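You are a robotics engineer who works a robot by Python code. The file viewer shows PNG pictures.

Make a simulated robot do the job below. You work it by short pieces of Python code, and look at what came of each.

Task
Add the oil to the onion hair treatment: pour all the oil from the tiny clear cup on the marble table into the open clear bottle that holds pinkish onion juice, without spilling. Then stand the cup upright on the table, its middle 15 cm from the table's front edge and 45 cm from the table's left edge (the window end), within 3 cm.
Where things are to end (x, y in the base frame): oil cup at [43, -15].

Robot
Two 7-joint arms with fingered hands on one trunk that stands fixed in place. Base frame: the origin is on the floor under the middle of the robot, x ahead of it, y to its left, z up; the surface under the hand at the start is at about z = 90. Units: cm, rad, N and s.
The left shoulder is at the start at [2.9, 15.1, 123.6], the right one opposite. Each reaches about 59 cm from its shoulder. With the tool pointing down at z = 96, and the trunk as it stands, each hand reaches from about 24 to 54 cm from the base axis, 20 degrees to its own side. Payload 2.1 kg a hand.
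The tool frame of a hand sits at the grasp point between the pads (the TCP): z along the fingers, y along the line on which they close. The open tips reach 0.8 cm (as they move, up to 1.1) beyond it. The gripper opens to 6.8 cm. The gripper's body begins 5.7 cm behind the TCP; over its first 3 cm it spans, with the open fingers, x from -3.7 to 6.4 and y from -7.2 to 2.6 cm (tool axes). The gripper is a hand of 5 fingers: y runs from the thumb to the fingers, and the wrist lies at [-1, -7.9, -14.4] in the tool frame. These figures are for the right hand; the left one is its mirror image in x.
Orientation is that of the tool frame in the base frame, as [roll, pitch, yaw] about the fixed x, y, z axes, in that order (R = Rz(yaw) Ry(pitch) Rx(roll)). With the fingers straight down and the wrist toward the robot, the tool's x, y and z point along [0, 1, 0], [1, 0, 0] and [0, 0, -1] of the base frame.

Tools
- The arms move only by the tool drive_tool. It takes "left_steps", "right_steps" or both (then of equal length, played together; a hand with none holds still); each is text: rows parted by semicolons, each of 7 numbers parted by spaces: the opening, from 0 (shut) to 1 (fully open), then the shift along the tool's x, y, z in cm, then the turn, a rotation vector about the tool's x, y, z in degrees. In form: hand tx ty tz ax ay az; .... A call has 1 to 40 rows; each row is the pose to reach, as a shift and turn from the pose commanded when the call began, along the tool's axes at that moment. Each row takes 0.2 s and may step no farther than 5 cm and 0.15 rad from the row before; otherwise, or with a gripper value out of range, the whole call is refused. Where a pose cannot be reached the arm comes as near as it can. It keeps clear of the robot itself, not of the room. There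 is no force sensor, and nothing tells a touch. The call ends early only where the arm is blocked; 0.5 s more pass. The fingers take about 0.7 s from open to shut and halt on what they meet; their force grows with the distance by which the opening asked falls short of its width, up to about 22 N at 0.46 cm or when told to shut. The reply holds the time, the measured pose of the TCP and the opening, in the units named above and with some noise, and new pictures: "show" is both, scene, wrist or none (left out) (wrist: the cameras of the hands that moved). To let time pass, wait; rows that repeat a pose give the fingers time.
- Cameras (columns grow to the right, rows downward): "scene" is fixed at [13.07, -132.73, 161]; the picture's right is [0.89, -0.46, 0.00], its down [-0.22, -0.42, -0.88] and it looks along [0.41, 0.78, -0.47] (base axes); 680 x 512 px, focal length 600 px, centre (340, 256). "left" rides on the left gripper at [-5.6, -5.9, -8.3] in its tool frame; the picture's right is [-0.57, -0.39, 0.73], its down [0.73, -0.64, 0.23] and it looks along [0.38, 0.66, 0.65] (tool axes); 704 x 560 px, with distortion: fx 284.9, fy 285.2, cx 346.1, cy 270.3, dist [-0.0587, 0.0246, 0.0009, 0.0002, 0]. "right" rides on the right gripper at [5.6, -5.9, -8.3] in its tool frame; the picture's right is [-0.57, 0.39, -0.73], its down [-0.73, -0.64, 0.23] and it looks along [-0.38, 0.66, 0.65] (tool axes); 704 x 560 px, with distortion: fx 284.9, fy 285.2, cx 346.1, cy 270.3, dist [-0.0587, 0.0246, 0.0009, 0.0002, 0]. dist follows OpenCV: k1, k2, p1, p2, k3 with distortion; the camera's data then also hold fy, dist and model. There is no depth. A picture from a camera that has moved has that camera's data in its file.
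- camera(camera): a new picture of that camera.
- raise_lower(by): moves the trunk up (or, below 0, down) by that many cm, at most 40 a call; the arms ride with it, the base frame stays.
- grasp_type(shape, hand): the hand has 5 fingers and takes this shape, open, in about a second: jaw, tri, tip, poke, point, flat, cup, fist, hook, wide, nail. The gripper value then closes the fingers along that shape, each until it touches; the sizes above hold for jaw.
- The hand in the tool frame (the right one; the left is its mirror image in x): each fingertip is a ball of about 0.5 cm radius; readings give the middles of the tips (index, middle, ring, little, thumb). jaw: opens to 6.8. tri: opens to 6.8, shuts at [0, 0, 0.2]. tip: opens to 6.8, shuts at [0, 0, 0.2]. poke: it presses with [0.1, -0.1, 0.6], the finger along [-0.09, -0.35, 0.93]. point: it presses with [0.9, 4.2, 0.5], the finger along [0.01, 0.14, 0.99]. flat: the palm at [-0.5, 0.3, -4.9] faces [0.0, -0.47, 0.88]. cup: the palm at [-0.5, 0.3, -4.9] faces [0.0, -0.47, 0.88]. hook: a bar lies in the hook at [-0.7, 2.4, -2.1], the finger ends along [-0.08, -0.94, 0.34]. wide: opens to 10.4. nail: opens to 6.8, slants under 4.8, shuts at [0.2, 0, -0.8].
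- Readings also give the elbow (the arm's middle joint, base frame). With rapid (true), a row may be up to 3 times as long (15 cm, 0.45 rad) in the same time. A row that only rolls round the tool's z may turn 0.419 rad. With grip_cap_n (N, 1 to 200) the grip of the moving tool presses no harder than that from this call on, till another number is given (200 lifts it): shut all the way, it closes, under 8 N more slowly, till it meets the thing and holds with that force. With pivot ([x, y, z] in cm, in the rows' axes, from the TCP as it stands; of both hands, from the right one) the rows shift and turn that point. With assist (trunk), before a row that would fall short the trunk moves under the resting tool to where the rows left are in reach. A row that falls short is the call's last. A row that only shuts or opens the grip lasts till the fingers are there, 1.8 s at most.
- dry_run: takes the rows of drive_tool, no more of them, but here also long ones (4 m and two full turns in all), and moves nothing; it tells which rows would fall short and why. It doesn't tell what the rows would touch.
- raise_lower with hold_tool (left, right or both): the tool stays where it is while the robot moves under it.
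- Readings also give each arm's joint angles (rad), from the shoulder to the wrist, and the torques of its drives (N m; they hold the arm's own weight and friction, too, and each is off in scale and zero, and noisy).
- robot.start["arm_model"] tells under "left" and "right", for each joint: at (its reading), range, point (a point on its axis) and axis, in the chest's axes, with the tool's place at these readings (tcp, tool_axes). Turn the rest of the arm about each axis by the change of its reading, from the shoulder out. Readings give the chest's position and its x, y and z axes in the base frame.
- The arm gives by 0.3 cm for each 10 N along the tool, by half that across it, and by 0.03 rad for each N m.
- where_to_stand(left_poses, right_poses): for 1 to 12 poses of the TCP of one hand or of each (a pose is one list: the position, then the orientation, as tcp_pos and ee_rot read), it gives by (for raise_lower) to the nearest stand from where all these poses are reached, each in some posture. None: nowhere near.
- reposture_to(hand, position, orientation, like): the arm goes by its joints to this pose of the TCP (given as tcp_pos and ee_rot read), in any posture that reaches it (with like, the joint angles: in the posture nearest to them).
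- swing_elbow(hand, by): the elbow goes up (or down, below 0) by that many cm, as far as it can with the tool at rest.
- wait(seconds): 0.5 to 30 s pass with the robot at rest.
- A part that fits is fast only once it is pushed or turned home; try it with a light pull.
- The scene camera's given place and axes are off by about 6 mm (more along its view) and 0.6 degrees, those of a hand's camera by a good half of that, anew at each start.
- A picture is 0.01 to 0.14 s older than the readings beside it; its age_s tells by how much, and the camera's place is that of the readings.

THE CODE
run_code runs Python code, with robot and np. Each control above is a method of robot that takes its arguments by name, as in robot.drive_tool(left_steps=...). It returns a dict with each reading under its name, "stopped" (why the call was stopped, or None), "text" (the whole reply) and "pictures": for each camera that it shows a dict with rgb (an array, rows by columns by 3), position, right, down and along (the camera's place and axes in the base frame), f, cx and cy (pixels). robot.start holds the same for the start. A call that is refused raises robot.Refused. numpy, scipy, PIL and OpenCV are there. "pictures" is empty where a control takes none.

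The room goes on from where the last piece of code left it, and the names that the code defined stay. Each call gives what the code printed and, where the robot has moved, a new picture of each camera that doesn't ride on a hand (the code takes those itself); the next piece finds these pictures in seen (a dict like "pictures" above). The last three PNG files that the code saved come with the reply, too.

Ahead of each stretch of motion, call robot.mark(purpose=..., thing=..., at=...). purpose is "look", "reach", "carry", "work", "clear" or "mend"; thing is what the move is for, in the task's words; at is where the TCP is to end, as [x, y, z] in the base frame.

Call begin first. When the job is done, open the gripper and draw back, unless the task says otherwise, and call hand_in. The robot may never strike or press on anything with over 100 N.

Request:
begin()

```text
The code runs in /workdir/runs/start0.
t: 0.0
left_tcp_pos: [38.06, -1.12, 127.61]
left_ee_rot: [-3.14, -0.001, 1.574]
left_width: 6.76
left_shape: jaw
left_fingertips: [[-0.47, 3.85, 0.19], [0.75, 3.85, 0.24], [1.82, 3.9, -0.04], [2.68, 3.65, -1.15], [-0.08, -3.92, 0.13]]
left_joint angles: [1.866, 0.127, -1.031, 1.365, 1.059, -1.925, 1.037]
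left_joint torques: [3.91, 0.4, 2.71, 0.24, -0.19, 0.14, 0.01]
left_elbow: [23.54, 15.6, 130.26]
right_tcp_pos: [29.55, -29.38, 128.66]
right_ee_rot: [-3.141, -0.001, 1.571]
right_width: 6.77
right_shape: jaw
right_fingertips: [[0.42, 3.78, 0.2], [-0.68, 3.88, 0.26], [-1.77, 3.85, 0.02], [-2.8, 3.75, -1.25], [0.02, -3.85, 0.08]]
right_joint angles: [0.208, 2.011, 0.375, 1.759, 1.932, -1.365, 0.335]
right_joint torques: [2.41, 4.3, 2.15, -1.03, 0.0, 0.13, 0.02]
right_elbow: [3.47, -34.6, 133.69]
trunk travel left (down, up): [-47.5, 42.9]
chest position: [1.27, -0.26, 123.65]
chest axes: [[0.9991, -0.0001, -0.0426], [0.0002, 1.0, 0.0018], [0.0426, -0.0018, 0.9991]]
at 0 s; pictures: scene
```

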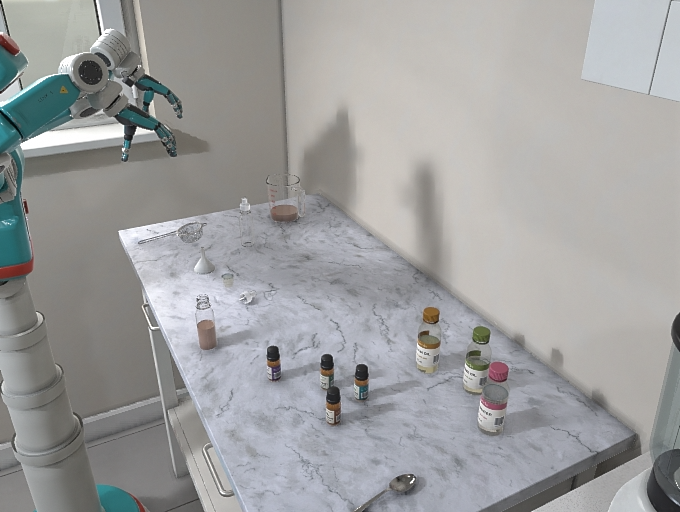

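```python
from PIL import Image
import cv2, json
print(robot.start.keys())
print(robot.start['text'])
print(json.dumps(robot.start['arm_model'], default=lambda o: np.asarray(o).tolist()))
P={}
for c in ['scene','left','right']:
    r=robot.camera(camera=c)
    P[c]=r['pictures'][c]
    print(c,{k:v for k,v in P[c].items() if k!='rgb'})
Image.fromarray(P['left']['rgb']).save('l.png')
Image.fromarray(P['right']['rgb']).save('r.png')
Image.fromarray(P['scene']['rgb']).crop((110,160,330,380)).resize((1100,1100),Image.LANCZOS).save('s.png')
```

```text
dict_keys(['stopped', 'text', 't', 'left_tcp_pos', 'left_ee_rot', 'left_width', 'left_shape', 'left_fingertips', 'left_joint angles', 'left_joint torques', 'left_elbow', 'right_tcp_pos', 'right_ee_rot', 'right_width', 'right_shape', 'right_fingertips', 'right_joint angles', 'right_joint torques', 'right_elbow', 'trunk travel left (down, up)', 'chest position', 'chest axes', 'pictures', 'arm_model'])
t: 0.0
left_tcp_pos: [38.06, -1.12, 127.61]
left_ee_rot: [-3.14, -0.001, 1.574]
left_width: 6.76
left_shape: jaw
left_fingertips: [[-0.47, 3.85, 0.19], [0.75, 3.85, 0.24], [1.82, 3.9, -0.04], [2.68, 3.65, -1.15], [-0.08, -3.92, 0.13]]
left_joint angles: [1.866, 0.127, -1.031, 1.365, 1.059, -1.925, 1.037]
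left_joint torques: [3.91, 0.4, 2.71, 0.24, -0.19, 0.14, 0.01]
left_elbow: [23.54, 15.6, 130.26]
right_tcp_pos: [29.55, -29.38, 128.66]
right_ee_rot: [-3.141, -0.001, 1.571]
right_width: 6.77
right_shape: jaw
right_fingertips: [[0.42, 3.78, 0.2], [-0.68, 3.88, 0.26], [-1.77, 3.85, 0.02], [-2.8, 3.75, -1.25], [0.02, -3.85, 0.08]]
right_joint angles: [0.208, 2.011, 0.375, 1.759, 1.932, -1.365, 0.335]
right_joint torques: [2.41, 4.3, 2.15, -1.03, 0.0, 0.13, 0.02]
right_elbow: [3.47, -34.6, 133.69]
trunk travel left (down, up): [-47.5, 42.9]
chest position: [1.27, -0.26, 123.65]
chest axes: [[0.9991, -0.0001, -0.0426], [0.0002, 1.0, 0.0018], [0.0426, -0.0018, 0.9991]]
{"left": {"at": [1.86611, 0.12776, -1.03166, 1.36415, 1.05907, -1.92423, 1.03742], "range": [[-1.15192, 2.96706], [-0.40143, 2.56563], [-2.56563, 2.56563], [0.03491, 2.51327], [-2.86234, 2.86234], [-2.00713, 2.00713], [-3.00197, 3.00197]], "point": [[1.56, 9.39, 0.0], [1.56, 15.31, -0.01], [7.77, 16.15, 1.9], [22.15, 15.94, 7.69], [25.48, 11.5, 11.84], [27.52, 0.46, 19.69], [31.02, 0.45, 15.45]], "axis": [[-0.0001, -1.0, 0.0018], [-0.2944, 0.0017, 0.9557], [-0.9479, -0.1278, -0.2918], [0.3151, -0.5107, -0.7999], [-0.1487, 0.8059, -0.5731], [-0.663, -0.5112, -0.5468], [-0.6368, 0.0012, 0.771]], "slides": [false, false, false, false, false, false, false], "tcp": [36.08, -0.56, 5.68], "tool_axes": [[-0.0017, 1.0, -0.003], [0.999, 0.0018, 0.0446], [0.0446, -0.0029, -0.999]]}, "right": {"at": [0.20717, 2.01149, 0.37507, 1.75877, 1.93138, -1.36537, 0.33545], "range": [[-1.15192, 2.96706], [-0.40143, 2.56563], [-2.56563, 2.56563], [0.03491, 2.51327], [-2.86234, 2.86234], [-2.00713, 2.00713], [-3.00197, 3.00197]], "point": [[1.56, -8.95, 0.03], [1.56, -14.86, 0.04], [0.97, -20.78, 2.78], [1.74, -34.2, 10.5], [7.35, -34.29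, 14.57], [18.9, -29.86, 20.48], [22.41, -29.87, 16.24]], "axis": [[-0.0001, -1.0, 0.0018], [-0.9779, -0.0003, -0.2092], [-0.0893, -0.9037, 0.4187], [-0.5342, 0.3983, 0.7456], [0.8425, 0.3233, 0.4309], [0.2535, -0.9437, 0.2125], [0.6372, -0.0024, -0.7707]], "slides": [false, false, false, false, false, false, false], "tcp": [27.47, -28.91, 6.46], "tool_axes": [[0.0002, 1.0, -0.0029], [0.999, -0.0001, 0.0451], [0.0451, -0.0029, -0.999]]}}
scene {'position': array([  13.07, -132.73,  161.  ]), 'right': array([ 0.8879, -0.4601,  0.    ]), 'down': array([-0.2162, -0.4172, -0.8828]), 'along': array([ 0.4062,  0.7838, -0.4698]), 'f': 600.5, 'cx': 340.0, 'cy': 256.0, 'age_s': 0.04}
left {'position': array([ 32.26,  -6.55, 135.93]), 'right': array([-0.3881, -0.565 , -0.7281]), 'down': array([-0.6415,  0.7328, -0.2268]), 'along': array([ 0.6617,  0.3791, -0.6468]), 'f': 284.9, 'cx': 346.1, 'cy': 270.3, 'fy': 285.2, 'dist': array([-0.0587,  0.0246,  0.0009,  0.0002,  0.    ]), 'model': 'radial', 'age_s': 0.032}
right {'position': array([ 23.68, -23.78, 136.81]), 'right': array([ 0.3874, -0.5678,  0.7263]), 'down': array([-0.6417, -0.7317, -0.2298]), 'along': array([ 0.6619, -0.377 , -0.6478]), 'f': 284.9, 'cx': 346.1, 'cy': 270.3, 'fy': 285.2, 'dist': array([-0.0587,  0.0246,  0.0009,  0.0002,  0.    ]), 'model': 'radial', 'age_s': 0.027}
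at 0 s; pictures: l.png, r.png, s.png
```

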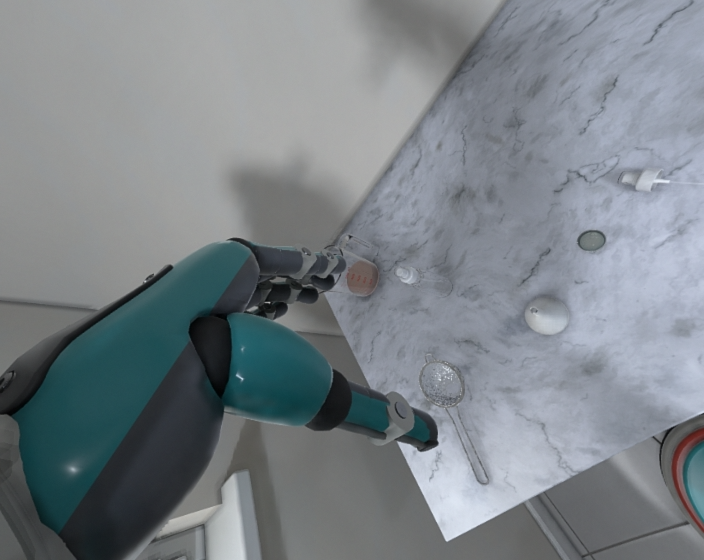

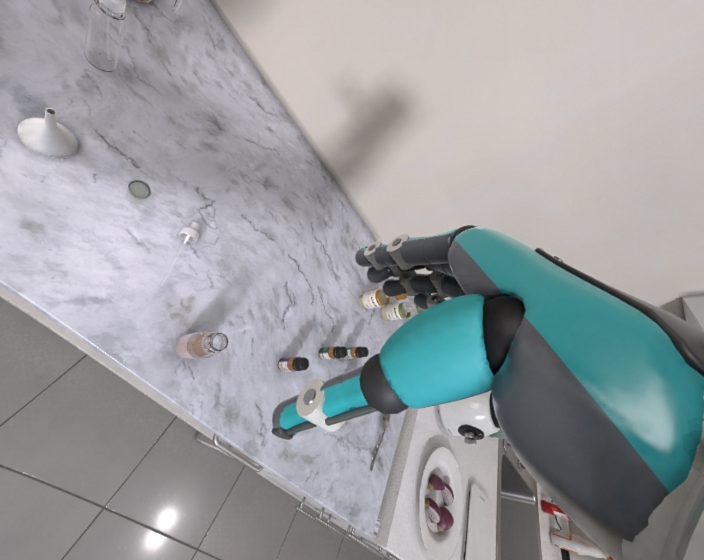

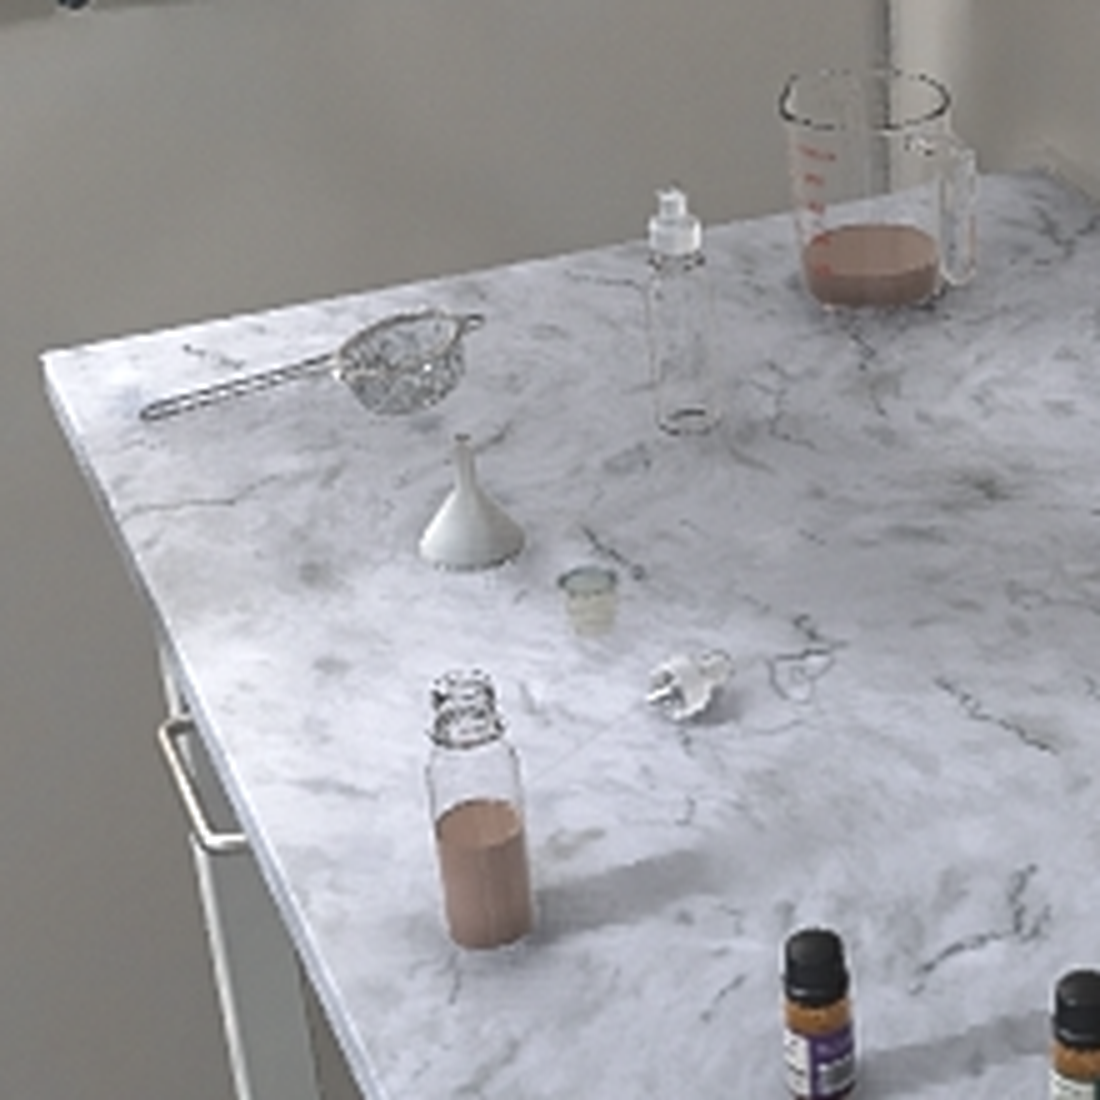

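```python
def ray(p,u,v):
    if 'dist' in p and p.get('dist') is not None:
        K=np.array([[p['f'],0,p['cx']],[0,p['fy'],p['cy']],[0,0,1.]])
        x,y=cv2.undistortPoints(np.array([[[u,v]]],float),K,np.array(p['dist'],float))[0,0]
    else:
        x,y=(u-p['cx'])/p['f'],(v-p['cy'])/p['f']
    d=x*np.array(p['right'])+y*np.array(p['down'])+np.array(p['along'])
    return np.array(p['position'],float),d/np.linalg.norm(d)
def proj(p,X):
    X=np.atleast_2d(np.array(X,float))-p['position']
    c=np.stack([X@p['right'],X@p['down'],X@p['along']],1)
    x,y=c[:,0]/c[:,2],c[:,1]/c[:,2]
    if p.get('dist') is not None:
        k1,k2,p1,p2,k3=p['dist'];r2=x*x+y*y;g=1+k1*r2+k2*r2*r2
        x,y=x*g+2*p1*x*y+p2*(r2+2*x*x),y*g+p1*(r2+2*y*y)+2*p2*x*y
    return np.stack([p['f']*x+p['cx'],p.get('fy',p['f'])*y+p['cy']],1)
def onz(p,u,v,z):
    o,d=ray(p,u,v);return o+d*(z-o[2])/d[2]
def tri(*obs):
    A=np.zeros((3,3));b=np.zeros(3);rs=[]
    for p,u,v in obs:
        o,d=ray(p,u,v);M=np.eye(3)-np.outer(d,d);A+=M;b+=M@o;rs.append((o,M))
    X=np.linalg.solve(A,b)
    return X,[round(float(np.linalg.norm(M@(X-o))),2) for o,M in rs]
from PIL import ImageDraw
def crop(p,u,v,h=30,s=10,grid=10):
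    im=Image.fromarray(p['rgb']).crop((u-h,v-h,u+h,v+h)).resize((2*h*s,2*h*s),Image.BICUBIC)
    d=ImageDraw.Draw(im)
    for k in range(-h,h+1):
        if (u+k)%grid==0:
            d.line([((k+h+.5)*s,0),((k+h+.5)*s,8)],fill='red');d.text(((k+h+.5)*s+2,8),str(u+k),fill='red')
        if (v+k)%grid==0:
            d.line([(0,(k+h+.5)*s),(8,(k+h+.5)*s)],fill='red');d.text((10,(k+h+.5)*s-4),str(v+k),fill='red')
    return im
def tile(ims,name,cols=None):
    cols=cols or len(ims);w=max(i.width for i in ims);h=max(i.height for i in ims)
    o=Image.new('RGB',(w*cols,h*((len(ims)+cols-1)//cols)))
    for k,i in enumerate(ims):o.paste(i,(w*(k%cols),h*(k//cols)))
    o.save(name)
np.set_printoptions(precision=3,suppress=True)
tile([crop(P['scene'],228,280,20,12),crop(P['left'],592,240,20,12),crop(P['right'],139,189,20,12)],'a.png')
tile([crop(P['scene'],205,320,36,10),crop(P['right'],202,345,36,10)],'b.png')
```

```text
at 0 s; pictures: a.png, b.png
```

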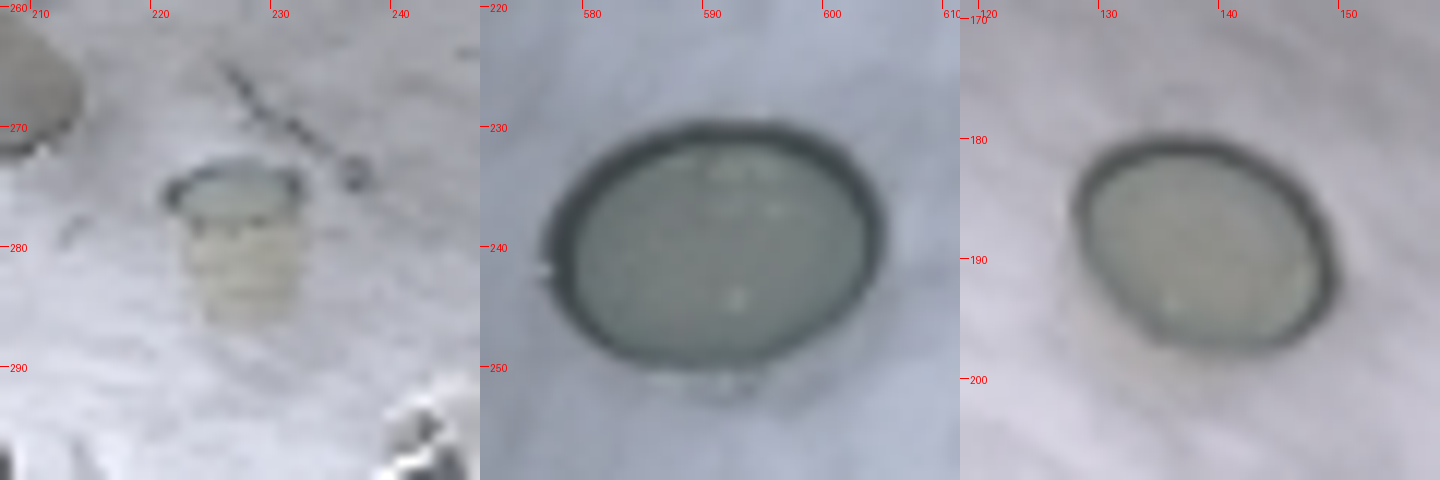

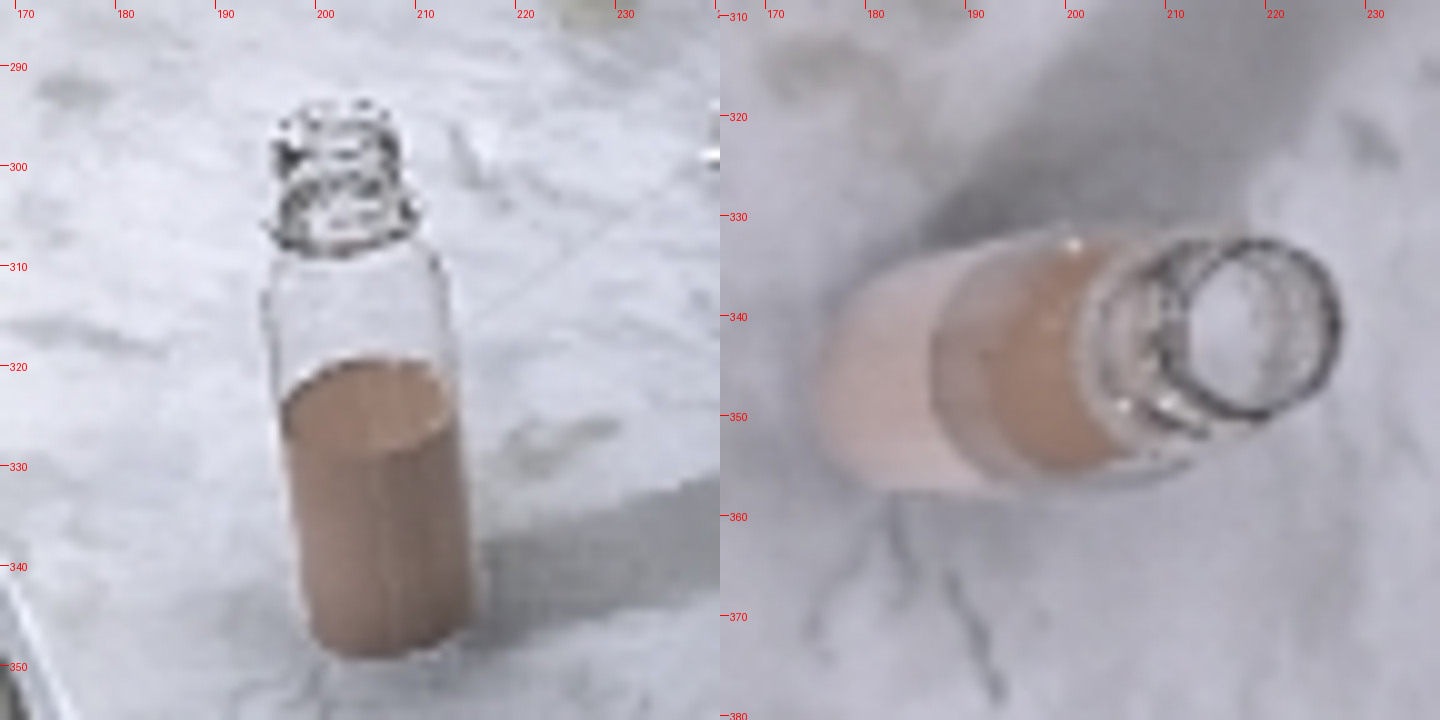

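```python
S,L,R=P['scene'],P['left'],P['right']
print('cup rim',tri((S,227,275.5),(L,591,240),(R,139,188.8)), tri((L,591,240),(R,139,188.8)))
print('bottle mouth',tri((S,202,297),(R,218.7,341.5)))
print('funnel tip',tri((S,202.3,247.5),(L,537,313),(R,50,111)))
print('corner',tri((S,118.5,231),(L,446,541)))
print('pump',tri((S,246,297),(L,646,181),(R,190,234)))
for z in (89.5,90,90.5):
    print(z,'cupbase',onz(S,228,284.5,z),'bottle base',onz(S,207.5,344.5,z),'corner',onz(S,118.5,231,z),onz(L,446,541,z), 'edge',onz(S,243,511,z),onz(R,0,282,z),onz(R,380,541,z),onz(L,704,413,z))
for (u,v) in [(576.8,241),(605,238),(591,229.5),(591,250.5)]: print(onz(L,u,v,93))
for (u,v) in [(128,186),(150,192),(137,179.7),(141,198)]: print(onz(R,u,v,93))
for (u,v) in [(209.5,341.5),(227.7,341.5),(218.7,332),(218.7,351)]: print(onz(R,u,v,101))
for n,(u,v) in dict(purple=(274,378),b2=(327,387),b3=(361,398),b4=(333,421),funnel=(204,268),spray=(247,244),pump=(247,299)).items(): print(n,onz(S,u,v,90))
tile([crop(P['right'],185,255,60,6),crop(P['left'],650,185,54,6)],'a.png')
```

```text
cup rim (array([ 45.713, -13.461,  91.868]), [0.42, 0.15, 0.41]) (array([ 45.497, -13.466,  92.961]), [0.08, 0.08])
bottle mouth (array([ 34.733, -34.415, 100.557]), [0.28, 0.28])
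funnel tip (array([42.998, -2.839, 94.907]), [0.26, 0.39, 0.6])
corner (array([27.785, 31.274, 87.882]), [0.1, 0.1])
pump (array([ 47.141, -22.304,  90.489]), [0.44, 0.06, 0.46])
89.5 cupbase [ 45.255 -13.985  89.5  ] bottle base [ 34.335 -34.541  89.5  ] corner [27.549 27.571 89.5  ] [27.841 30.038 89.5  ] edge [ 27.542 -75.088  89.5  ] [ 28.187 -14.561  89.5  ] [ 28.557 -94.01   89.5  ] [27.799 -5.797 89.5  ]
90 cupbase [ 45.03  -14.815  90.   ] bottle base [ 34.187 -35.227  90.   ] corner [27.447 26.45  90.   ] [27.888 29.644 90.   ] edge [ 27.441 -75.492  90.   ] [ 28.139 -14.658  90.   ] [ 28.505 -93.267  90.   ] [27.847 -5.805 90.   ]
90.5 cupbase [ 44.805 -15.646  90.5  ] bottle base [ 34.038 -35.914  90.5  ] corner [27.346 25.329 90.5  ] [27.936 29.25  90.5  ] edge [ 27.34  -75.895  90.5  ] [ 28.091 -14.756  90.5  ] [ 28.454 -92.525  90.5  ] [27.896 -5.813 90.5  ]
[ 46.446 -12.486  93.   ]
[ 44.534 -14.385  93.   ]
[ 46.328 -14.424  93.   ]
[ 44.505 -12.436  93.   ]
[ 44.69  -12.558  93.   ]
[ 46.424 -14.538  93.   ]
[ 46.306 -12.361  93.   ]
[ 44.804 -14.648  93.   ]
[ 34.182 -33.439 101.   ]
[ 35.603 -35.209 101.   ]
[ 35.736 -33.538 101.   ]
[ 34.045 -35.08  101.   ]
purple [ 42.02  -50.743  90.   ]
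b2 [ 49.494 -57.403  90.   ]
b3 [ 53.472 -62.724  90.   ]
b4 [ 46.603 -65.501  90.   ]
funnel [42.317 -4.599 90.   ]
spray [55.939  2.844 90.   ]
pump [ 46.799 -22.812  90.   ]
at 0 s; pictures: a.png
```

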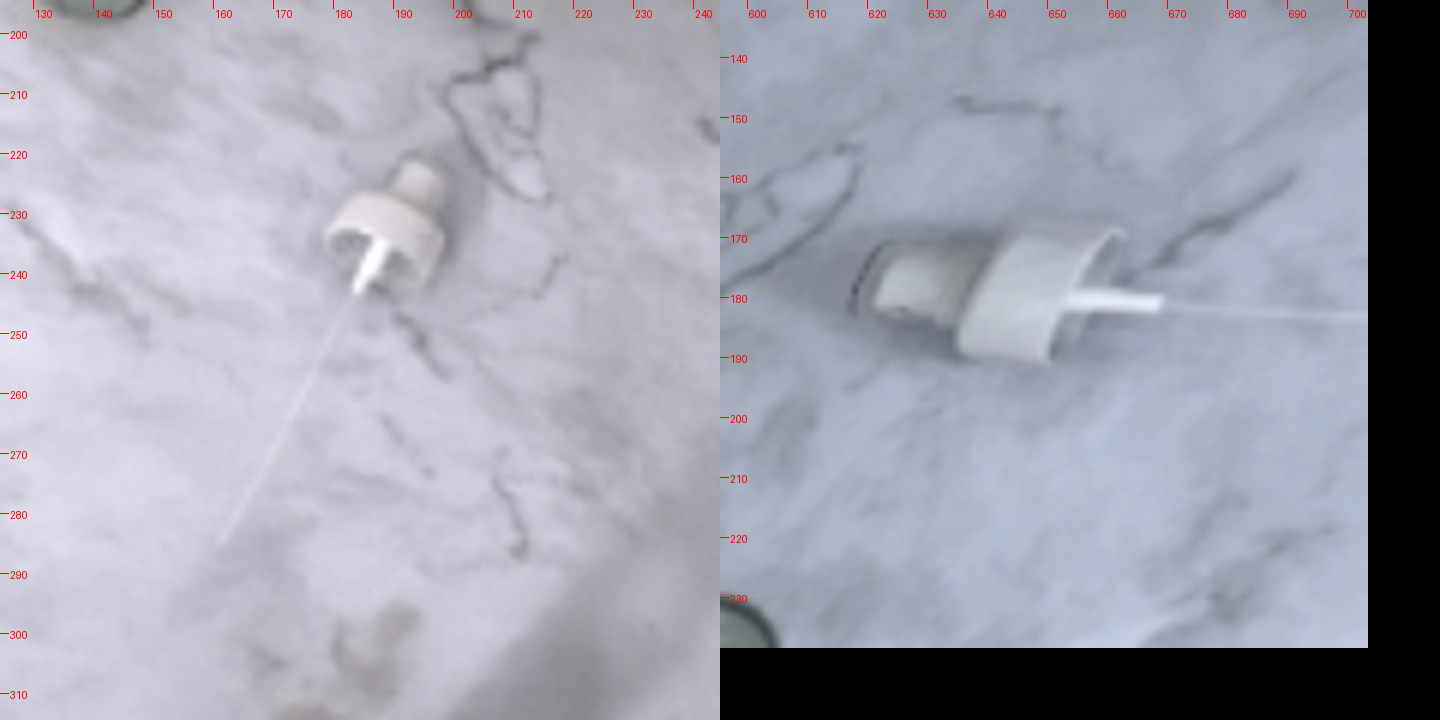

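```python
from scipy.spatial.transform import Rotation as Rot, Slerp
from scipy.optimize import least_squares
AM=robot.start['arm_model']['right']
ch_p=np.array(robot.start['chest position']);ch_R=np.array(robot.start['chest axes']).T
def fk(q):
    Rm=np.eye(3);t=np.zeros(3);pts=[]
    for i in range(7):
        a=np.array(AM['axis'][i]);p=np.array(AM['point'][i])
        pts.append(ch_p+ch_R@(Rm@p+t))
        Ri=Rot.from_rotvec(a/np.linalg.norm(a)*(q[i]-AM['at'][i])).as_matrix()
        t=t+Rm@(p-Ri@p);Rm=Rm@Ri
    return ch_p+ch_R@(Rm@np.array(AM['tcp'])+t), ch_R@Rm@np.array(AM['tool_axes']).T, np.array(pts)
q0=np.array(robot.start['right_joint angles'])
print(fk(q0))
lo,hi=np.array(AM['range']).T
def ik(p,Rm,q):
    def f(x):
        a,b,_=fk(x)
        return np.r_[(a-p),30*Rot.from_matrix(b@Rm.T).as_rotvec(),0.1*(x-q)]
    r=least_squares(f,np.clip(q,lo+1e-3,hi-1e-3),bounds=(lo,hi))
    return r.x,np.linalg.norm(r.fun[:6])
def ori(az,th):
    a,t=np.radians([az,th]);d=np.array([np.cos(a),np.sin(a),0]);up=np.array([0,0,1.])
    z=d*np.cos(t)-up*np.sin(t);y=np.cross(d,up);return np.stack([np.cross(y,z),y,z],1)
def rpy(Rm):return Rot.from_matrix(Rm).as_euler('xyz')
def seg(p0,R0,p1,R1,n):
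    sl=Slerp([0,1],Rot.from_matrix([R0,R1]))
    return [(p0+(p1-p0)*s,sl(s).as_matrix()) for s in np.linspace(0,1,n+1)[1:]]
def rows(p0,R0,poses,g):
    gs=np.broadcast_to(g,len(poses));out=[]
    for (p,Rm),gg in zip(poses,gs):
        out.append(' '.join('%.3f'%v for v in np.r_[gg,R0.T@(p-p0),np.degrees(Rot.from_matrix(R0.T@Rm).as_rotvec())]))
    return '; '.join(out)
p0=np.array(robot.start['right_tcp_pos']);R0=Rot.from_euler('xyz',robot.start['right_ee_rot']).as_matrix()
cup=np.array([45.5,-13.5,91.6]);bot=np.array([34.8,-34.3,101])
for azg,azp,th in [(45,90,45),(60,100,45),(60,120,45),(45,60,45)]:
    print('---',azg,azp,th)
    key=[(p0,R0),(cup+[0,0,8],ori(azg,th)),(cup,ori(azg,th)),(cup+[0,0,13],ori(azg,th))]
    d=np.array([np.cos(np.radians(azp)),np.sin(np.radians(azp)),0])
    for ph in (0,30,60,90,115): key.append((bot-1.6*d+[0,0,2],ori(azp,th+ph)))
    q=q0.copy()
    for a,b in zip(key[:-1],key[1:]):
        for p,Rm in seg(*a,*b,6): q,e=ik(p,Rm,q)
        pts=fk(q)[2]
        print(q,round(e,2),'elbow',pts[3].round(0),'wrist',pts[5].round(0))
    r=robot.dry_run(right_steps=rows(p0,R0,key[1:],1))
    print(r['text'])
```

```text
(array([ 28.981, -29.171, 128.894]), array([[-0.001,  1.   ,  0.003],
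       [ 1.   ,  0.001, -0.   ],
       [-0.   ,  0.003, -1.   ]]), array([[  2.828,  -9.21 , 123.597],
       [  2.827, -15.12 , 123.597],
       [  2.352, -21.046, 126.346],
       [  3.442, -34.484, 133.996],
       [  9.218, -34.582, 137.827],
       [ 21.005, -30.163, 143.257],
       [ 24.335, -30.16 , 138.874]]))
--- 45 90 45
[-1.152  2.566  0.569  1.729  0.476 -0.663  3.002] 5.55 elbow [ 21. -26. 129.] wrist [ 33. -16. 115.]
[-1.152  2.566  0.483  1.737  0.481 -0.597  3.002] 12.05 elbow [ 21. -26. 129.] wrist [ 32. -18. 113.]
[-1.152  2.519  0.646  1.768  0.434 -0.731  3.002] 1.68 elbow [ 21. -27. 129.] wrist [ 32. -16. 116.]
[-1.152  2.094  0.     0.979  0.715  1.083  1.998] 1.7 elbow [ 14. -34. 125.] wrist [ 26. -46. 114.]
[-0.794  2.207 -0.211  1.374  0.599  0.492  1.78 ] 0.0 elbow [ 14. -33. 130.] wrist [ 27. -41. 117.]
[-0.668  2.3   -0.176  1.758  0.49  -0.238  1.642] 0.0 elbow [ 14. -32. 133.] wrist [ 27. -33. 117.]
[-0.881  2.517 -0.064  1.919  0.435 -0.881  1.672] 0.0 elbow [ 18. -28. 132.] wrist [ 27. -26. 114.]
[-1.152  2.566  0.124  1.869  0.458 -1.392  1.473] 0.21 elbow [ 21. -27. 128.] wrist [ 27. -23. 109.]
right hand would fall short: row 1, 2, 3, 4 (row 1: joint 1, 7 at its end (1 is at the shoulder); short by 4.9 cm and 0.157 rad; another posture of the arm reaches the last pose; with assist the robot looks for a place from which the rows are in reach)
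right fingertips at the last pose, as now bent (base frame): [[38.4, -35.9, 102.6], [38.5, -36.3, 103.6], [38.5, -36.4, 104.8], [38.3, -35.6, 106.1], [30.7, -35.9, 103.0]]
--- 60 100 45
[-1.152  2.491  0.539  1.707  0.233 -0.433  3.002] 5.18 elbow [ 21. -27. 128.] wrist [ 33. -19. 114.]
[-1.152  2.536  0.456  1.722  0.271 -0.429  3.002] 11.72 elbow [ 21. -27. 128.] wrist [ 32. -19. 113.]
[-1.152  2.456  0.599  1.699  0.204 -0.43   3.002] 1.25 elbow [ 20. -28. 128.] wrist [ 33. -19. 115.]
[-1.152  2.127 -0.     0.937  0.639  1.194  1.974] 3.49 elbow [ 14. -34. 126.] wrist [ 27. -46. 115.]
[-0.912  2.209 -0.129  1.21   0.509  0.686  1.758] 0.0 elbow [ 15. -33. 129.] wrist [ 28. -42. 117.]
[-0.658  2.244 -0.173  1.703  0.387 -0.1    1.549] 0.0 elbow [ 13. -32. 132.] wrist [ 27. -35. 117.]
[-0.824  2.34  -0.045  1.944  0.218 -0.84   1.534] 0.0 elbow [ 16. -31. 132.] wrist [ 26. -28. 114.]
[-1.126  2.529  0.039  1.928  0.227 -1.362  1.521] 0.0 elbow [ 20. -28. 128.] wrist [ 25. -24. 109.]
right hand would fall short: row 1, 2, 3, 4, 5 (row 1: joint 1, 7 at its end (1 is at the shoulder); short by 4.6 cm and 0.122 rad; another posture of the arm reaches the last pose; with assist the robot looks for a place from which the rows are in reach)
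right fingertips at the last pose, as now bent (base frame): [[38.6, -35.2, 102.6], [38.8, -35.6, 103.6], [38.8, -35.7, 104.8], [38.5, -35.0, 106.1], [31.0, -36.5, 103.0]]
--- 60 120 45
[-1.152  2.491  0.539  1.707  0.233 -0.433  3.002] 5.18 elbow [ 21. -27. 128.] wrist [ 33. -19. 114.]
[-1.152  2.536  0.456  1.722  0.271 -0.429  3.002] 11.72 elbow [ 21. -27. 128.] wrist [ 32. -19. 113.]
[-1.152  2.456  0.599  1.699  0.204 -0.43   3.002] 1.25 elbow [ 20. -28. 128.] wrist [ 33. -19. 115.]
[-1.152  2.204 -0.     0.883  0.506  1.389  1.877] 6.83 elbow [ 16. -33. 126.] wrist [ 29. -45. 116.]
[-1.152  2.263 -0.     0.883  0.456  1.061  1.627] 0.59 elbow [ 17. -32. 126.] wrist [ 31. -43. 117.]
[-0.702  2.173 -0.125  1.543  0.321  0.224  1.282] 0.0 elbow [ 13. -33. 131.] wrist [ 27. -37. 117.]
[-0.671  1.947 -0.001  1.909 -0.039 -0.55   1.094] 0.0 elbow [ 10. -35. 128.] wrist [ 24. -31. 114.]
[-1.083  2.     0.207  1.962 -0.388 -1.12   1.138] 0.0 elbow [ 13. -35. 126.] wrist [ 22. -28. 109.]
right hand would fall short: row 1, 2, 3, 4, 5 (row 1: joint 1, 7 at its end (1 is at the shoulder); short by 4.6 cm and 0.122 rad; another posture of the arm reaches the last pose; with assist the robot looks for a place from which the rows are in reach)
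right fingertips at the last pose, as now bent (base frame): [[38.7, -33.7, 102.6], [39.0, -34.1, 103.6], [39.1, -34.2, 104.8], [38.5, -33.6, 106.1], [32.0, -37.6, 103.0]]
--- 45 60 45
[-1.152  2.566  0.569  1.729  0.476 -0.663  3.002] 5.55 elbow [ 21. -26. 129.] wrist [ 33. -16. 115.]
[-1.152  2.566  0.483  1.737  0.481 -0.597  3.002] 12.05 elbow [ 21. -26. 129.] wrist [ 32. -18. 113.]
[-1.152  2.519  0.646  1.768  0.434 -0.731  3.002] 1.68 elbow [ 21. -27. 129.] wrist [ 32. -16. 116.]
[-0.841  1.507  0.416  1.515 -0.546  0.307  2.964] 0.0 elbow [  4. -37. 122.] wrist [ 22. -41. 112.]
[-0.59   2.217 -0.293  1.742 -0.095 -0.115  2.854] 0.0 elbow [ 12. -33. 132.] wrist [ 25. -36. 117.]
[-0.773  2.566 -0.184  1.803  0.907 -0.477  1.948] 0.0 elbow [ 18. -27. 134.] wrist [ 29. -29. 117.]
[-1.032  2.566  0.19   1.685  1.076 -1.136  1.507] 0.0 elbow [ 20. -27. 130.] wrist [ 32. -24. 114.]
[-1.152  2.566  0.316  1.675  0.984 -1.528  1.306] 3.19 elbow [ 21. -26. 128.] wrist [ 32. -21. 112.]
right hand would fall short: row 1, 2, 3, 4, 8 (row 1: joint 1, 7 at its end (1 is at the shoulder); short by 4.9 cm and 0.157 rad; another posture of the arm reaches the last pose; with assist the robot looks for a place from which the rows are in reach)
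right fingertips at the last pose, as now bent (base frame): [[37.0, -37.5, 102.6], [36.9, -38.0, 103.6], [36.8, -38.1, 104.8], [37.1, -37.3, 106.1], [30.3, -33.7, 103.0]]
at 0 s; pictures: scene
```

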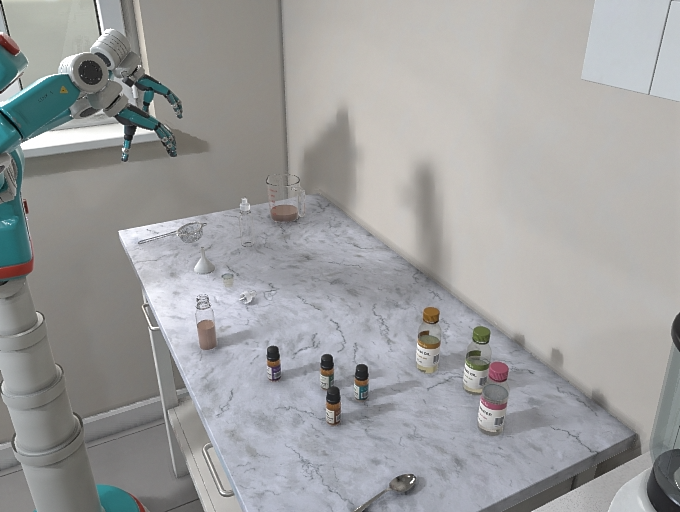

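```python
import time
ax_=[np.array(a)/np.linalg.norm(a) for a in AM['axis']];pt_=[np.array(p) for p in AM['point']]
def rod(a,t):
    K=np.array([[0,-a[2],a[1]],[a[2],0,-a[0]],[-a[1],a[0],0]]);return np.eye(3)+np.sin(t)*K+(1-np.cos(t))*K@K
TA=np.array(AM['tool_axes']).T;TP=np.array(AM['tcp'])
def fkj(q,dz=0):
    Rm=ch_R.copy();t=ch_p+[0.0,0,dz];pts=[];axs=[]
    for i in range(7):
        pts.append(Rm@pt_[i]+t);axs.append(Rm@ax_[i])
        Ri=rod(ax_[i],q[i]-AM['at'][i]);t=t+Rm@(pt_[i]-Ri@pt_[i]);Rm=Rm@Ri
    p=Rm@TP+t;pts=np.array(pts);axs=np.array(axs)
    return p,Rm@TA,pts,np.vstack([np.cross(axs,p-pts).T,30*axs.T])
mid=(lo+hi)/2;half=(hi-lo)/2
def ik2(p,Rm,q,dz=0,it=25,k=0.05):
    q=q.copy()
    for i in range(it):
        a,b,pts,J=fkj(q,dz)
        e=np.r_[p-a,30*Rot.from_matrix(Rm@b.T).as_rotvec()]
        Jp=J.T@np.linalg.inv(J@J.T+0.5*np.eye(6))
        g=-((q-mid)/half)**5*k*(i<it-4)
        dq=Jp@e+(np.eye(7)-Jp@J)@g
        dq*=min(1,0.3/max(1e-9,np.abs(dq).max()))
        q=np.clip(q+dq,lo,hi)
    return q,np.linalg.norm(e),pts
marg=lambda q:np.minimum(q-lo,hi-q).min()
rng=np.random.default_rng(0)
t0=time.time()
for dz in (0,-12):
  for azg,azp,th in [(60,100,45),(90,100,45)]:
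    print('---',dz,azg,azp,th)
    sols=[]
    for k in range(25):
        q,e,pts=ik2(cup,ori(azg,th),rng.uniform(lo,hi),dz,60,0.2)
        if e<0.1 and not any(np.abs(q-s).max()<0.8 for s in sols):sols.append(q)
    key=[(cup,ori(azg,th)),(cup+[0,0,13],ori(azg,th))]
    d=np.array([np.cos(np.radians(azp)),np.sin(np.radians(azp)),0])
    for ph in (0,60,115): key.append((bot-1.6*d+[0,0,2],ori(azp,th+ph)))
    for s in sols:
        q=s.copy();m=marg(q);em=0;el=fkj(q,dz)[2][3]
        for a,b in zip(key[:-1],key[1:]):
            for p,Rm in seg(*a,*b,5):
                q,e,pts=ik2(p,Rm,q,dz,12,0.2);m=min(m,marg(q));em=max(em,e)
        print(s.round(2),el.round(0),'->',q.round(2),pts[3].round(0),'marg',round(m,2),'err',round(em,2))
print(time.time()-t0)
```

```text
--- 0 60 100 45
[ 0.5   0.42 -0.54  1.15 -2.64  0.45 -2.02] [ 14. -23. 106.] -> [ 1.25  1.25 -1.83  2.   -2.86  1.46 -2.46] [ 11. -35. 120.] marg 0.0 err 28.89
[ 0.78  0.62 -1.21  1.15  0.19 -0.32  2.  ] [ 16. -26. 110.] -> [ 0.35  1.13 -0.74  1.93 -0.3  -1.32  0.34] [  8. -34. 114.] marg 0.3 err 1.8
[ 1.23  0.6  -2.08  1.15  2.75  0.37  0.09] [ 20. -26. 115.] -> [ 0.47  1.18 -0.89  1.93 -0.27 -1.34  0.41] [  9. -35. 115.] marg 0.0 err 10.39
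[ 0.42  0.1   0.03  1.15  0.51 -0.63  0.5 ] [ 13. -17. 104.] -> [ 0.21  1.04 -0.52  1.93 -0.34 -1.28  0.22] [  7. -33. 112.] marg 0.3 err 1.76
--- 0 90 100 45
--- -12 60 100 45
[ 0.49  0.11  0.06  1.64  0.34 -1.16  0.76] [ 15. -18.  93.] -> [ 0.86  1.37 -0.89  2.17  0.14 -1.48  0.16] [  8. -36. 109.] marg 0.22 err 0.0
[ 1.01  0.87 -1.2   1.64  0.55 -0.69  1.84] [ 16. -30. 103.] -> [ 1.    1.39 -1.04  2.17  0.15 -1.48  0.19] [  9. -36. 109.] marg 0.28 err 0.0
[ 0.74  0.74 -0.77  1.64 -2.58  0.82 -1.6 ] [ 15. -29. 100.] -> [ 1.44  1.41 -1.52  2.17 -2.86  1.47 -2.87] [  9. -36. 111.] marg 0.0 err 19.64
--- -12 90 100 45
[ 1.7   0.72 -2.31  1.21  0.21  0.33  2.51] [ 21. -28. 112.] -> [ 0.42  1.2  -0.33  2.19 -2.86  1.51  3.  ] [  8. -35. 104.] marg 0.0 err 9.8
[ 0.97  0.75 -0.93  1.21 -1.49  0.72 -2.81] [ 18. -28. 102.] -> [ 1.44  1.41 -1.52  2.17 -2.86  1.47 -2.87] [  9. -36. 111.] marg 0.0 err 19.56
[ 1.79  0.64 -2.53  1.21 -2.49 -0.38 -0.92] [ 21. -27. 113.] -> [-0.48  2.29  0.02  2.17 -2.77  1.26 -2.15] [ 12. -31. 123.] marg 0.0 err 62.68
[ 0.8   0.6  -0.52  1.21  1.37 -0.93  0.31] [ 17. -26. 100.] -> [ 0.92  1.38 -0.95  2.17  0.15 -1.48  0.17] [  9. -36. 109.] marg 0.25 err 0.0
[ 1.69 -0.2   2.27  1.21  2.24  1.29  2.07] [ 25. -13. 112.] -> [ 1.6  -0.4   1.69  2.25  2.86  0.85  0.35] [ 24.  -9. 111.] marg 0.0 err 13.88
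[ 1.5  -0.3   1.91  1.21 -0.63 -1.44 -0.91] [ 24. -11. 108.] -> [ 0.64 -0.22  0.63  2.17 -0.39 -1.17 -1.63] [ 17. -12.  95.] marg 0.0 err 3.33
7.557636976242065
at 0 s; pictures: none, as the robot has not moved
```

```python
robot.mark(purpose='reach',thing='tiny clear cup of oil',at=[45.5,-13.5,91.7])
r=robot.grasp_type(shape='tri',hand='right')
print(r['text'])
for dz in (0,):
  for azg,azp,th in [(50,70,48),(50,80,48),(55,90,48)]:
    print('---',dz,azg,azp,th)
    Rg=ori(azg,th)
    pre=cup-6*Rg[:,2]+[0,0,4]
    q,e,pts=ik2(pre,Rg,np.array([0.7,0.6,-1.0,1.3,0.2,-0.4,1.8]),dz,60,0.2)
    print('pre',pre,q,e,pts[3],pts[5])
    for s in np.linspace(0,1,9):
        a,b,pp,_=fkj(q0+(q-q0)*s);print('   ',a.round(0),pp[3].round(0),pp[5].round(0))
    key=[(pre,Rg),(cup,Rg),(cup+[0,0,13],Rg)]
    d=np.array([np.cos(np.radians(azp)),np.sin(np.radians(azp)),0])
    for ph in (0,30,60,90,115): key.append((bot-2*d+[0,0,2],ori(azp,th+ph)))
    for a,b in zip(key[:-1],key[1:]):
        for p,Rm in seg(*a,*b,5):
            q,e,pts=ik2(p,Rm,q,dz,12,0.2)
        print(q.round(2),pts[3].round(0),pts[5].round(0),round(marg(q),2),round(e,2))
pr=robot.camera(camera='right')['pictures']['right'];Image.fromarray(pr['rgb']).save('r.png')
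```

```text
t: 0.9
left_tcp_pos: [38.1, -1.07, 127.58]
left_ee_rot: [-3.14, -0.003, 1.574]
left_width: 6.76
left_shape: jaw
left_fingertips: [[-0.47, 3.85, 0.19], [0.75, 3.85, 0.24], [1.82, 3.9, -0.04], [2.68, 3.65, -1.15], [-0.08, -3.92, 0.13]]
left_joint angles: [1.866, 0.127, -1.033, 1.361, 1.059, -1.923, 1.035]
left_joint torques: [3.84, 0.3, 2.7, 0.11, -0.21, 0.16, 0.01]
left_elbow: [23.54, 15.6, 130.26]
right_tcp_pos: [29.56, -29.42, 128.7]
right_ee_rot: [-3.141, -0.002, 1.571]
right_width: 6.42
right_shape: tri
right_fingertips: [[0.61, 3.85, 0.18], [-0.61, 3.96, 0.24], [-1.54, -0.54, -3.48], [-2.41, -0.66, -3.58], [0.02, -3.85, 0.08]]
right_joint angles: [0.206, 2.012, 0.377, 1.754, 1.934, -1.367, 0.332]
right_joint torques: [2.19, 4.45, 2.18, -1.02, 0.0, 0.12, 0.03]
right_elbow: [3.47, -34.6, 133.69]
trunk travel left (down, up): [-47.5, 42.9]
chest position: [1.26, -0.26, 123.65]
chest axes: [[0.9991, 0.0001, -0.0426], [-0.0001, 1.0, 0.0018], [0.0426, -0.0018, 0.9991]]
--- 0 50 70 48
pre [ 42.919 -16.576 100.059] [ 0.485  0.733 -0.599  1.752  0.302 -0.924  1.673] 6.35360877839306e-11 [ 12.126 -28.678 108.995] [ 30.184 -19.425 110.09 ]
    [ 29. -29. 129.] [  3. -34. 134.] [ 21. -30. 143.]
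    [ 31. -33. 125.] [  4. -36. 131.] [ 22. -33. 139.]
    [ 33. -35. 121.] [  5. -37. 127.] [ 24. -35. 134.]
    [ 34. -36. 116.] [  5. -37. 123.] [ 25. -36. 129.]
    [ 36. -35. 111.] [  7. -36. 120.] [ 26. -35. 124.]
    [ 38. -32. 107.] [  8. -35. 117.] [ 28. -33. 120.]
    [ 40. -29. 103.] [  9. -34. 114.] [ 29. -29. 116.]
    [ 42. -23. 101.] [ 11. -31. 111.] [ 30. -25. 112.]
    [ 43. -17. 100.] [ 12. -29. 109.] [ 30. -19. 110.]
[ 0.48  0.38 -0.55  1.24  0.08 -0.62  1.56] [ 14. -22. 106.] [ 33. -16. 102.] 0.78 0.0
[ 0.6   0.49 -0.45  1.72  0.28 -1.16  1.47] [ 15. -24. 108.] [ 33. -16. 115.] 0.79 0.0
[-0.05  1.14  0.18  1.33  1.85 -0.87  0.03] [  5. -35. 115.] [ 23. -43. 113.] 1.01 0.0
[-0.02  1.34 -0.01  1.65  1.2  -0.86  0.55] [  5. -36. 118.] [ 25. -37. 117.] 0.86 0.0
[ 0.45  1.23 -0.46  1.81  0.61 -1.32  0.69] [  8. -35. 117.] [ 28. -30. 117.] 0.69 0.0
[ 0.73  1.06 -0.88  1.78  0.17 -1.67  0.6 ] [ 12. -33. 115.] [ 30. -24. 113.] 0.34 0.0
[ 0.73  0.87 -1.02  1.6  -0.24 -1.82  0.4 ] [ 14. -30. 112.] [ 31. -21. 108.] 0.18 0.0
--- 0 50 80 48
pre [ 42.919 -16.576 100.059] [ 0.485  0.733 -0.599  1.752  0.302 -0.924  1.673] 6.35360877839306e-11 [ 12.126 -28.678 108.995] [ 30.184 -19.425 110.09 ]
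    [ 29. -29. 129.] [  3. -34. 134.] [ 21. -30. 143.]
    [ 31. -33. 125.] [  4. -36. 131.] [ 22. -33. 139.]
    [ 33. -35. 121.] [  5. -37. 127.] [ 24. -35. 134.]
    [ 34. -36. 116.] [  5. -37. 123.] [ 25. -36. 129.]
    [ 36. -35. 111.] [  7. -36. 120.] [ 26. -35. 124.]
    [ 38. -32. 107.] [  8. -35. 117.] [ 28. -33. 120.]
    [ 40. -29. 103.] [  9. -34. 114.] [ 29. -29. 116.]
    [ 42. -23. 101.] [ 11. -31. 111.] [ 30. -25. 112.]
    [ 43. -17. 100.] [ 12. -29. 109.] [ 30. -19. 110.]
[ 0.48  0.38 -0.55  1.24  0.08 -0.62  1.56] [ 14. -22. 106.] [ 33. -16. 102.] 0.78 0.0
[ 0.6   0.49 -0.45  1.72  0.28 -1.16  1.47] [ 15. -24. 108.] [ 33. -16. 115.] 0.79 0.0
[ 0.27  1.08  0.04  1.08  1.87 -1.13 -0.22] [  8. -34. 114.] [ 25. -45. 113.] 0.88 0.0
[ 0.11  1.24 -0.01  1.53  1.34 -0.95  0.19] [  6. -36. 117.] [ 26. -39. 117.] 0.98 0.0
[ 0.34  1.26 -0.36  1.8   0.69 -1.18  0.5 ] [  7. -36. 117.] [ 27. -31. 117.] 0.71 0.0
[ 0.56  1.1  -0.72  1.86  0.14 -1.52  0.48] [ 10. -34. 115.] [ 28. -25. 113.] 0.49 0.0
[ 0.55  0.92 -0.83  1.73 -0.34 -1.66  0.31] [ 11. -31. 112.] [ 29. -22. 108.] 0.34 0.0
--- 0 55 90 48
pre [ 43.197 -16.789 100.059] [ 0.567  0.817 -0.711  1.702  0.427 -0.804  1.635] 1.3729813056464442e-10 [ 12.631 -29.905 110.605] [ 30.758 -20.737 110.09 ]
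    [ 29. -29. 129.] [  3. -34. 134.] [ 21. -30. 143.]
    [ 31. -33. 125.] [  4. -36. 131.] [ 22. -33. 139.]
    [ 33. -35. 121.] [  4. -37. 127.] [ 23. -35. 135.]
    [ 35. -36. 116.] [  5. -37. 124.] [ 25. -36. 130.]
    [ 37. -35. 112.] [  6. -37. 121.] [ 26. -35. 125.]
    [ 39. -33. 107.] [  8. -36. 118.] [ 28. -33. 120.]
    [ 40. -29. 104.] [  9. -34. 115.] [ 29. -30. 116.]
    [ 42. -23. 101.] [ 11. -32. 113.] [ 30. -26. 113.]
    [ 43. -17. 100.] [ 13. -30. 111.] [ 31. -21. 110.]
[ 0.53  0.45 -0.66  1.21  0.23 -0.54  1.5 ] [ 14. -23. 107.] [ 33. -17. 102.] 0.85 0.0
[ 0.65  0.59 -0.54  1.7   0.42 -1.07  1.45] [ 15. -26. 109.] [ 33. -17. 115.] 0.82 0.0
[ 0.64  1.03 -0.2   0.73  1.86 -1.36 -0.48] [ 12. -34. 115.] [ 27. -47. 113.] 0.65 0.0
[ 0.28  1.21 -0.12  1.4   1.49 -1.02 -0.12] [  7. -35. 116.] [ 27. -40. 117.] 0.99 0.0
[ 0.29  1.3  -0.32  1.77  0.81 -1.03  0.31] [  7. -36. 118.] [ 27. -33. 117.] 0.74 0.0
[ 0.41  1.16 -0.59  1.91  0.16 -1.34  0.39] [  8. -35. 115.] [ 27. -26. 113.] 0.6 0.0
[ 0.4   0.99 -0.72  1.83 -0.37 -1.49  0.27] [  9. -32. 112.] [ 27. -23. 108.] 0.52 0.0
at 1 s; pictures: scene, r.png
```

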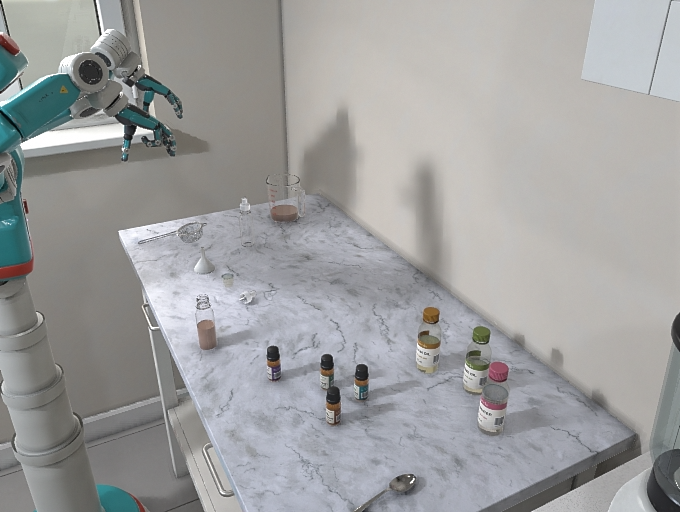

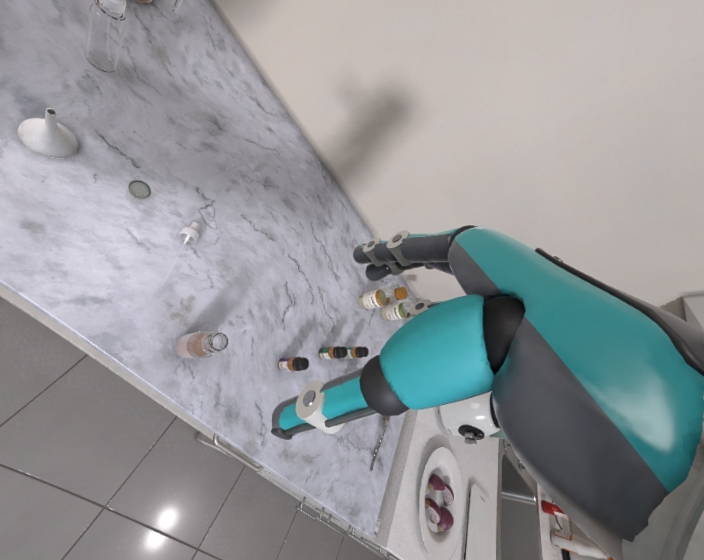

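```python
AZG,TH=52,48
Rg=ori(AZG,TH)
pre=cup-10*Rg[:,2]+[0,0,6.5]
q,e,pts=ik2(pre,Rg,np.array([0.6,0.7,-0.7,1.6,0.3,-0.8,1.6]),0,60,0.2)
print(pre,q,e)
box=np.array([[x,y,z] for x in(-3.8,1.6) for y in(-4.4,0,4.8) for z in(-8.5,-4,0.7)]+[[6.4,-7.2,-7],[6.4,2.6,-7],[-3.7,-7.2,-7]])
for s in np.linspace(0,1,11):
    a,b,pp,_=fkj(q0+(q-q0)*s);B=box@b.T+a
    print(a.round(0),round(np.linalg.norm(B-bot,axis=1).min(),1),round(np.linalg.norm(B-[38,-1,128],axis=1).min(),1))
assert e<0.1
r=robot.reposture_to(hand='right',position=pre.tolist(),orientation=rpy(Rg).tolist(),like=q.tolist())
print(r['text'])
V=[]
def snap(c='right',name=None):
    r=robot.camera(camera=c);p=r['pictures'][c];p['r']={k:v for k,v in r.items() if k!='pictures'}
    if name:Image.fromarray(p['rgb']).save(name)
    return p
V.append(snap('right','r.png'));print(V[-1]['r'].keys())
```

```text
[ 41.38  -18.773 105.531] [ 0.489  0.894 -0.47   1.936  0.525 -1.037  1.59 ] 9.651216705270948e-11
[ 29. -29. 129.] 27.3 24.0
[ 30. -31. 126.] 24.3 25.9
[ 31. -33. 123.] 21.4 27.7
[ 32. -34. 120.] 18.2 27.5
[ 34. -34. 117.] 14.8 27.1
[ 35. -33. 114.] 11.4 26.5
[ 36. -32. 111.] 8.3 25.7
[ 38. -29. 109.] 6.4 24.4
[ 39. -26. 107.] 7.2 22.9
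[ 40. -23. 106.] 9.5 20.9
[ 41. -19. 106.] 11.4 18.7
t: 3.8
left_tcp_pos: [38.06, -1.09, 127.64]
left_ee_rot: [-3.14, -0.003, 1.574]
left_width: 6.76
left_shape: jaw
left_fingertips: [[-0.47, 3.85, 0.19], [0.75, 3.85, 0.24], [1.82, 3.9, -0.04], [2.68, 3.65, -1.15], [-0.08, -3.92, 0.13]]
left_joint angles: [1.868, 0.126, -1.031, 1.363, 1.059, -1.927, 1.038]
left_joint torques: [3.84, 0.24, 2.73, 0.11, -0.19, 0.17, 0.0]
left_elbow: [23.54, 15.6, 130.26]
right_tcp_pos: [41.36, -18.77, 105.5]
right_ee_rot: [3.141, -0.733, 0.902]
right_width: 6.42
right_shape: tri
right_fingertips: [[0.61, 3.85, 0.18], [-0.61, 3.96, 0.24], [-1.63, -0.54, -3.7], [-2.43, -0.51, -4.07], [0.02, -3.85, 0.08]]
right_joint angles: [0.459, 0.89, -0.436, 1.977, 0.511, -1.068, 1.593]
right_joint torques: [4.09, 3.15, 2.29, 1.07, -0.1, 0.13, 0.02]
right_elbow: [11.08, -31.71, 111.09]
trunk travel left (down, up): [-47.5, 42.9]
chest position: [1.39, -0.04, 123.6]
chest axes: [[0.9991, 0.0001, -0.0431], [0.0, 1.0, 0.0014], [0.0431, -0.0014, 0.9991]]
dict_keys(['stopped', 'text', 'taken'])
at 4 s; pictures: scene, r.png
```

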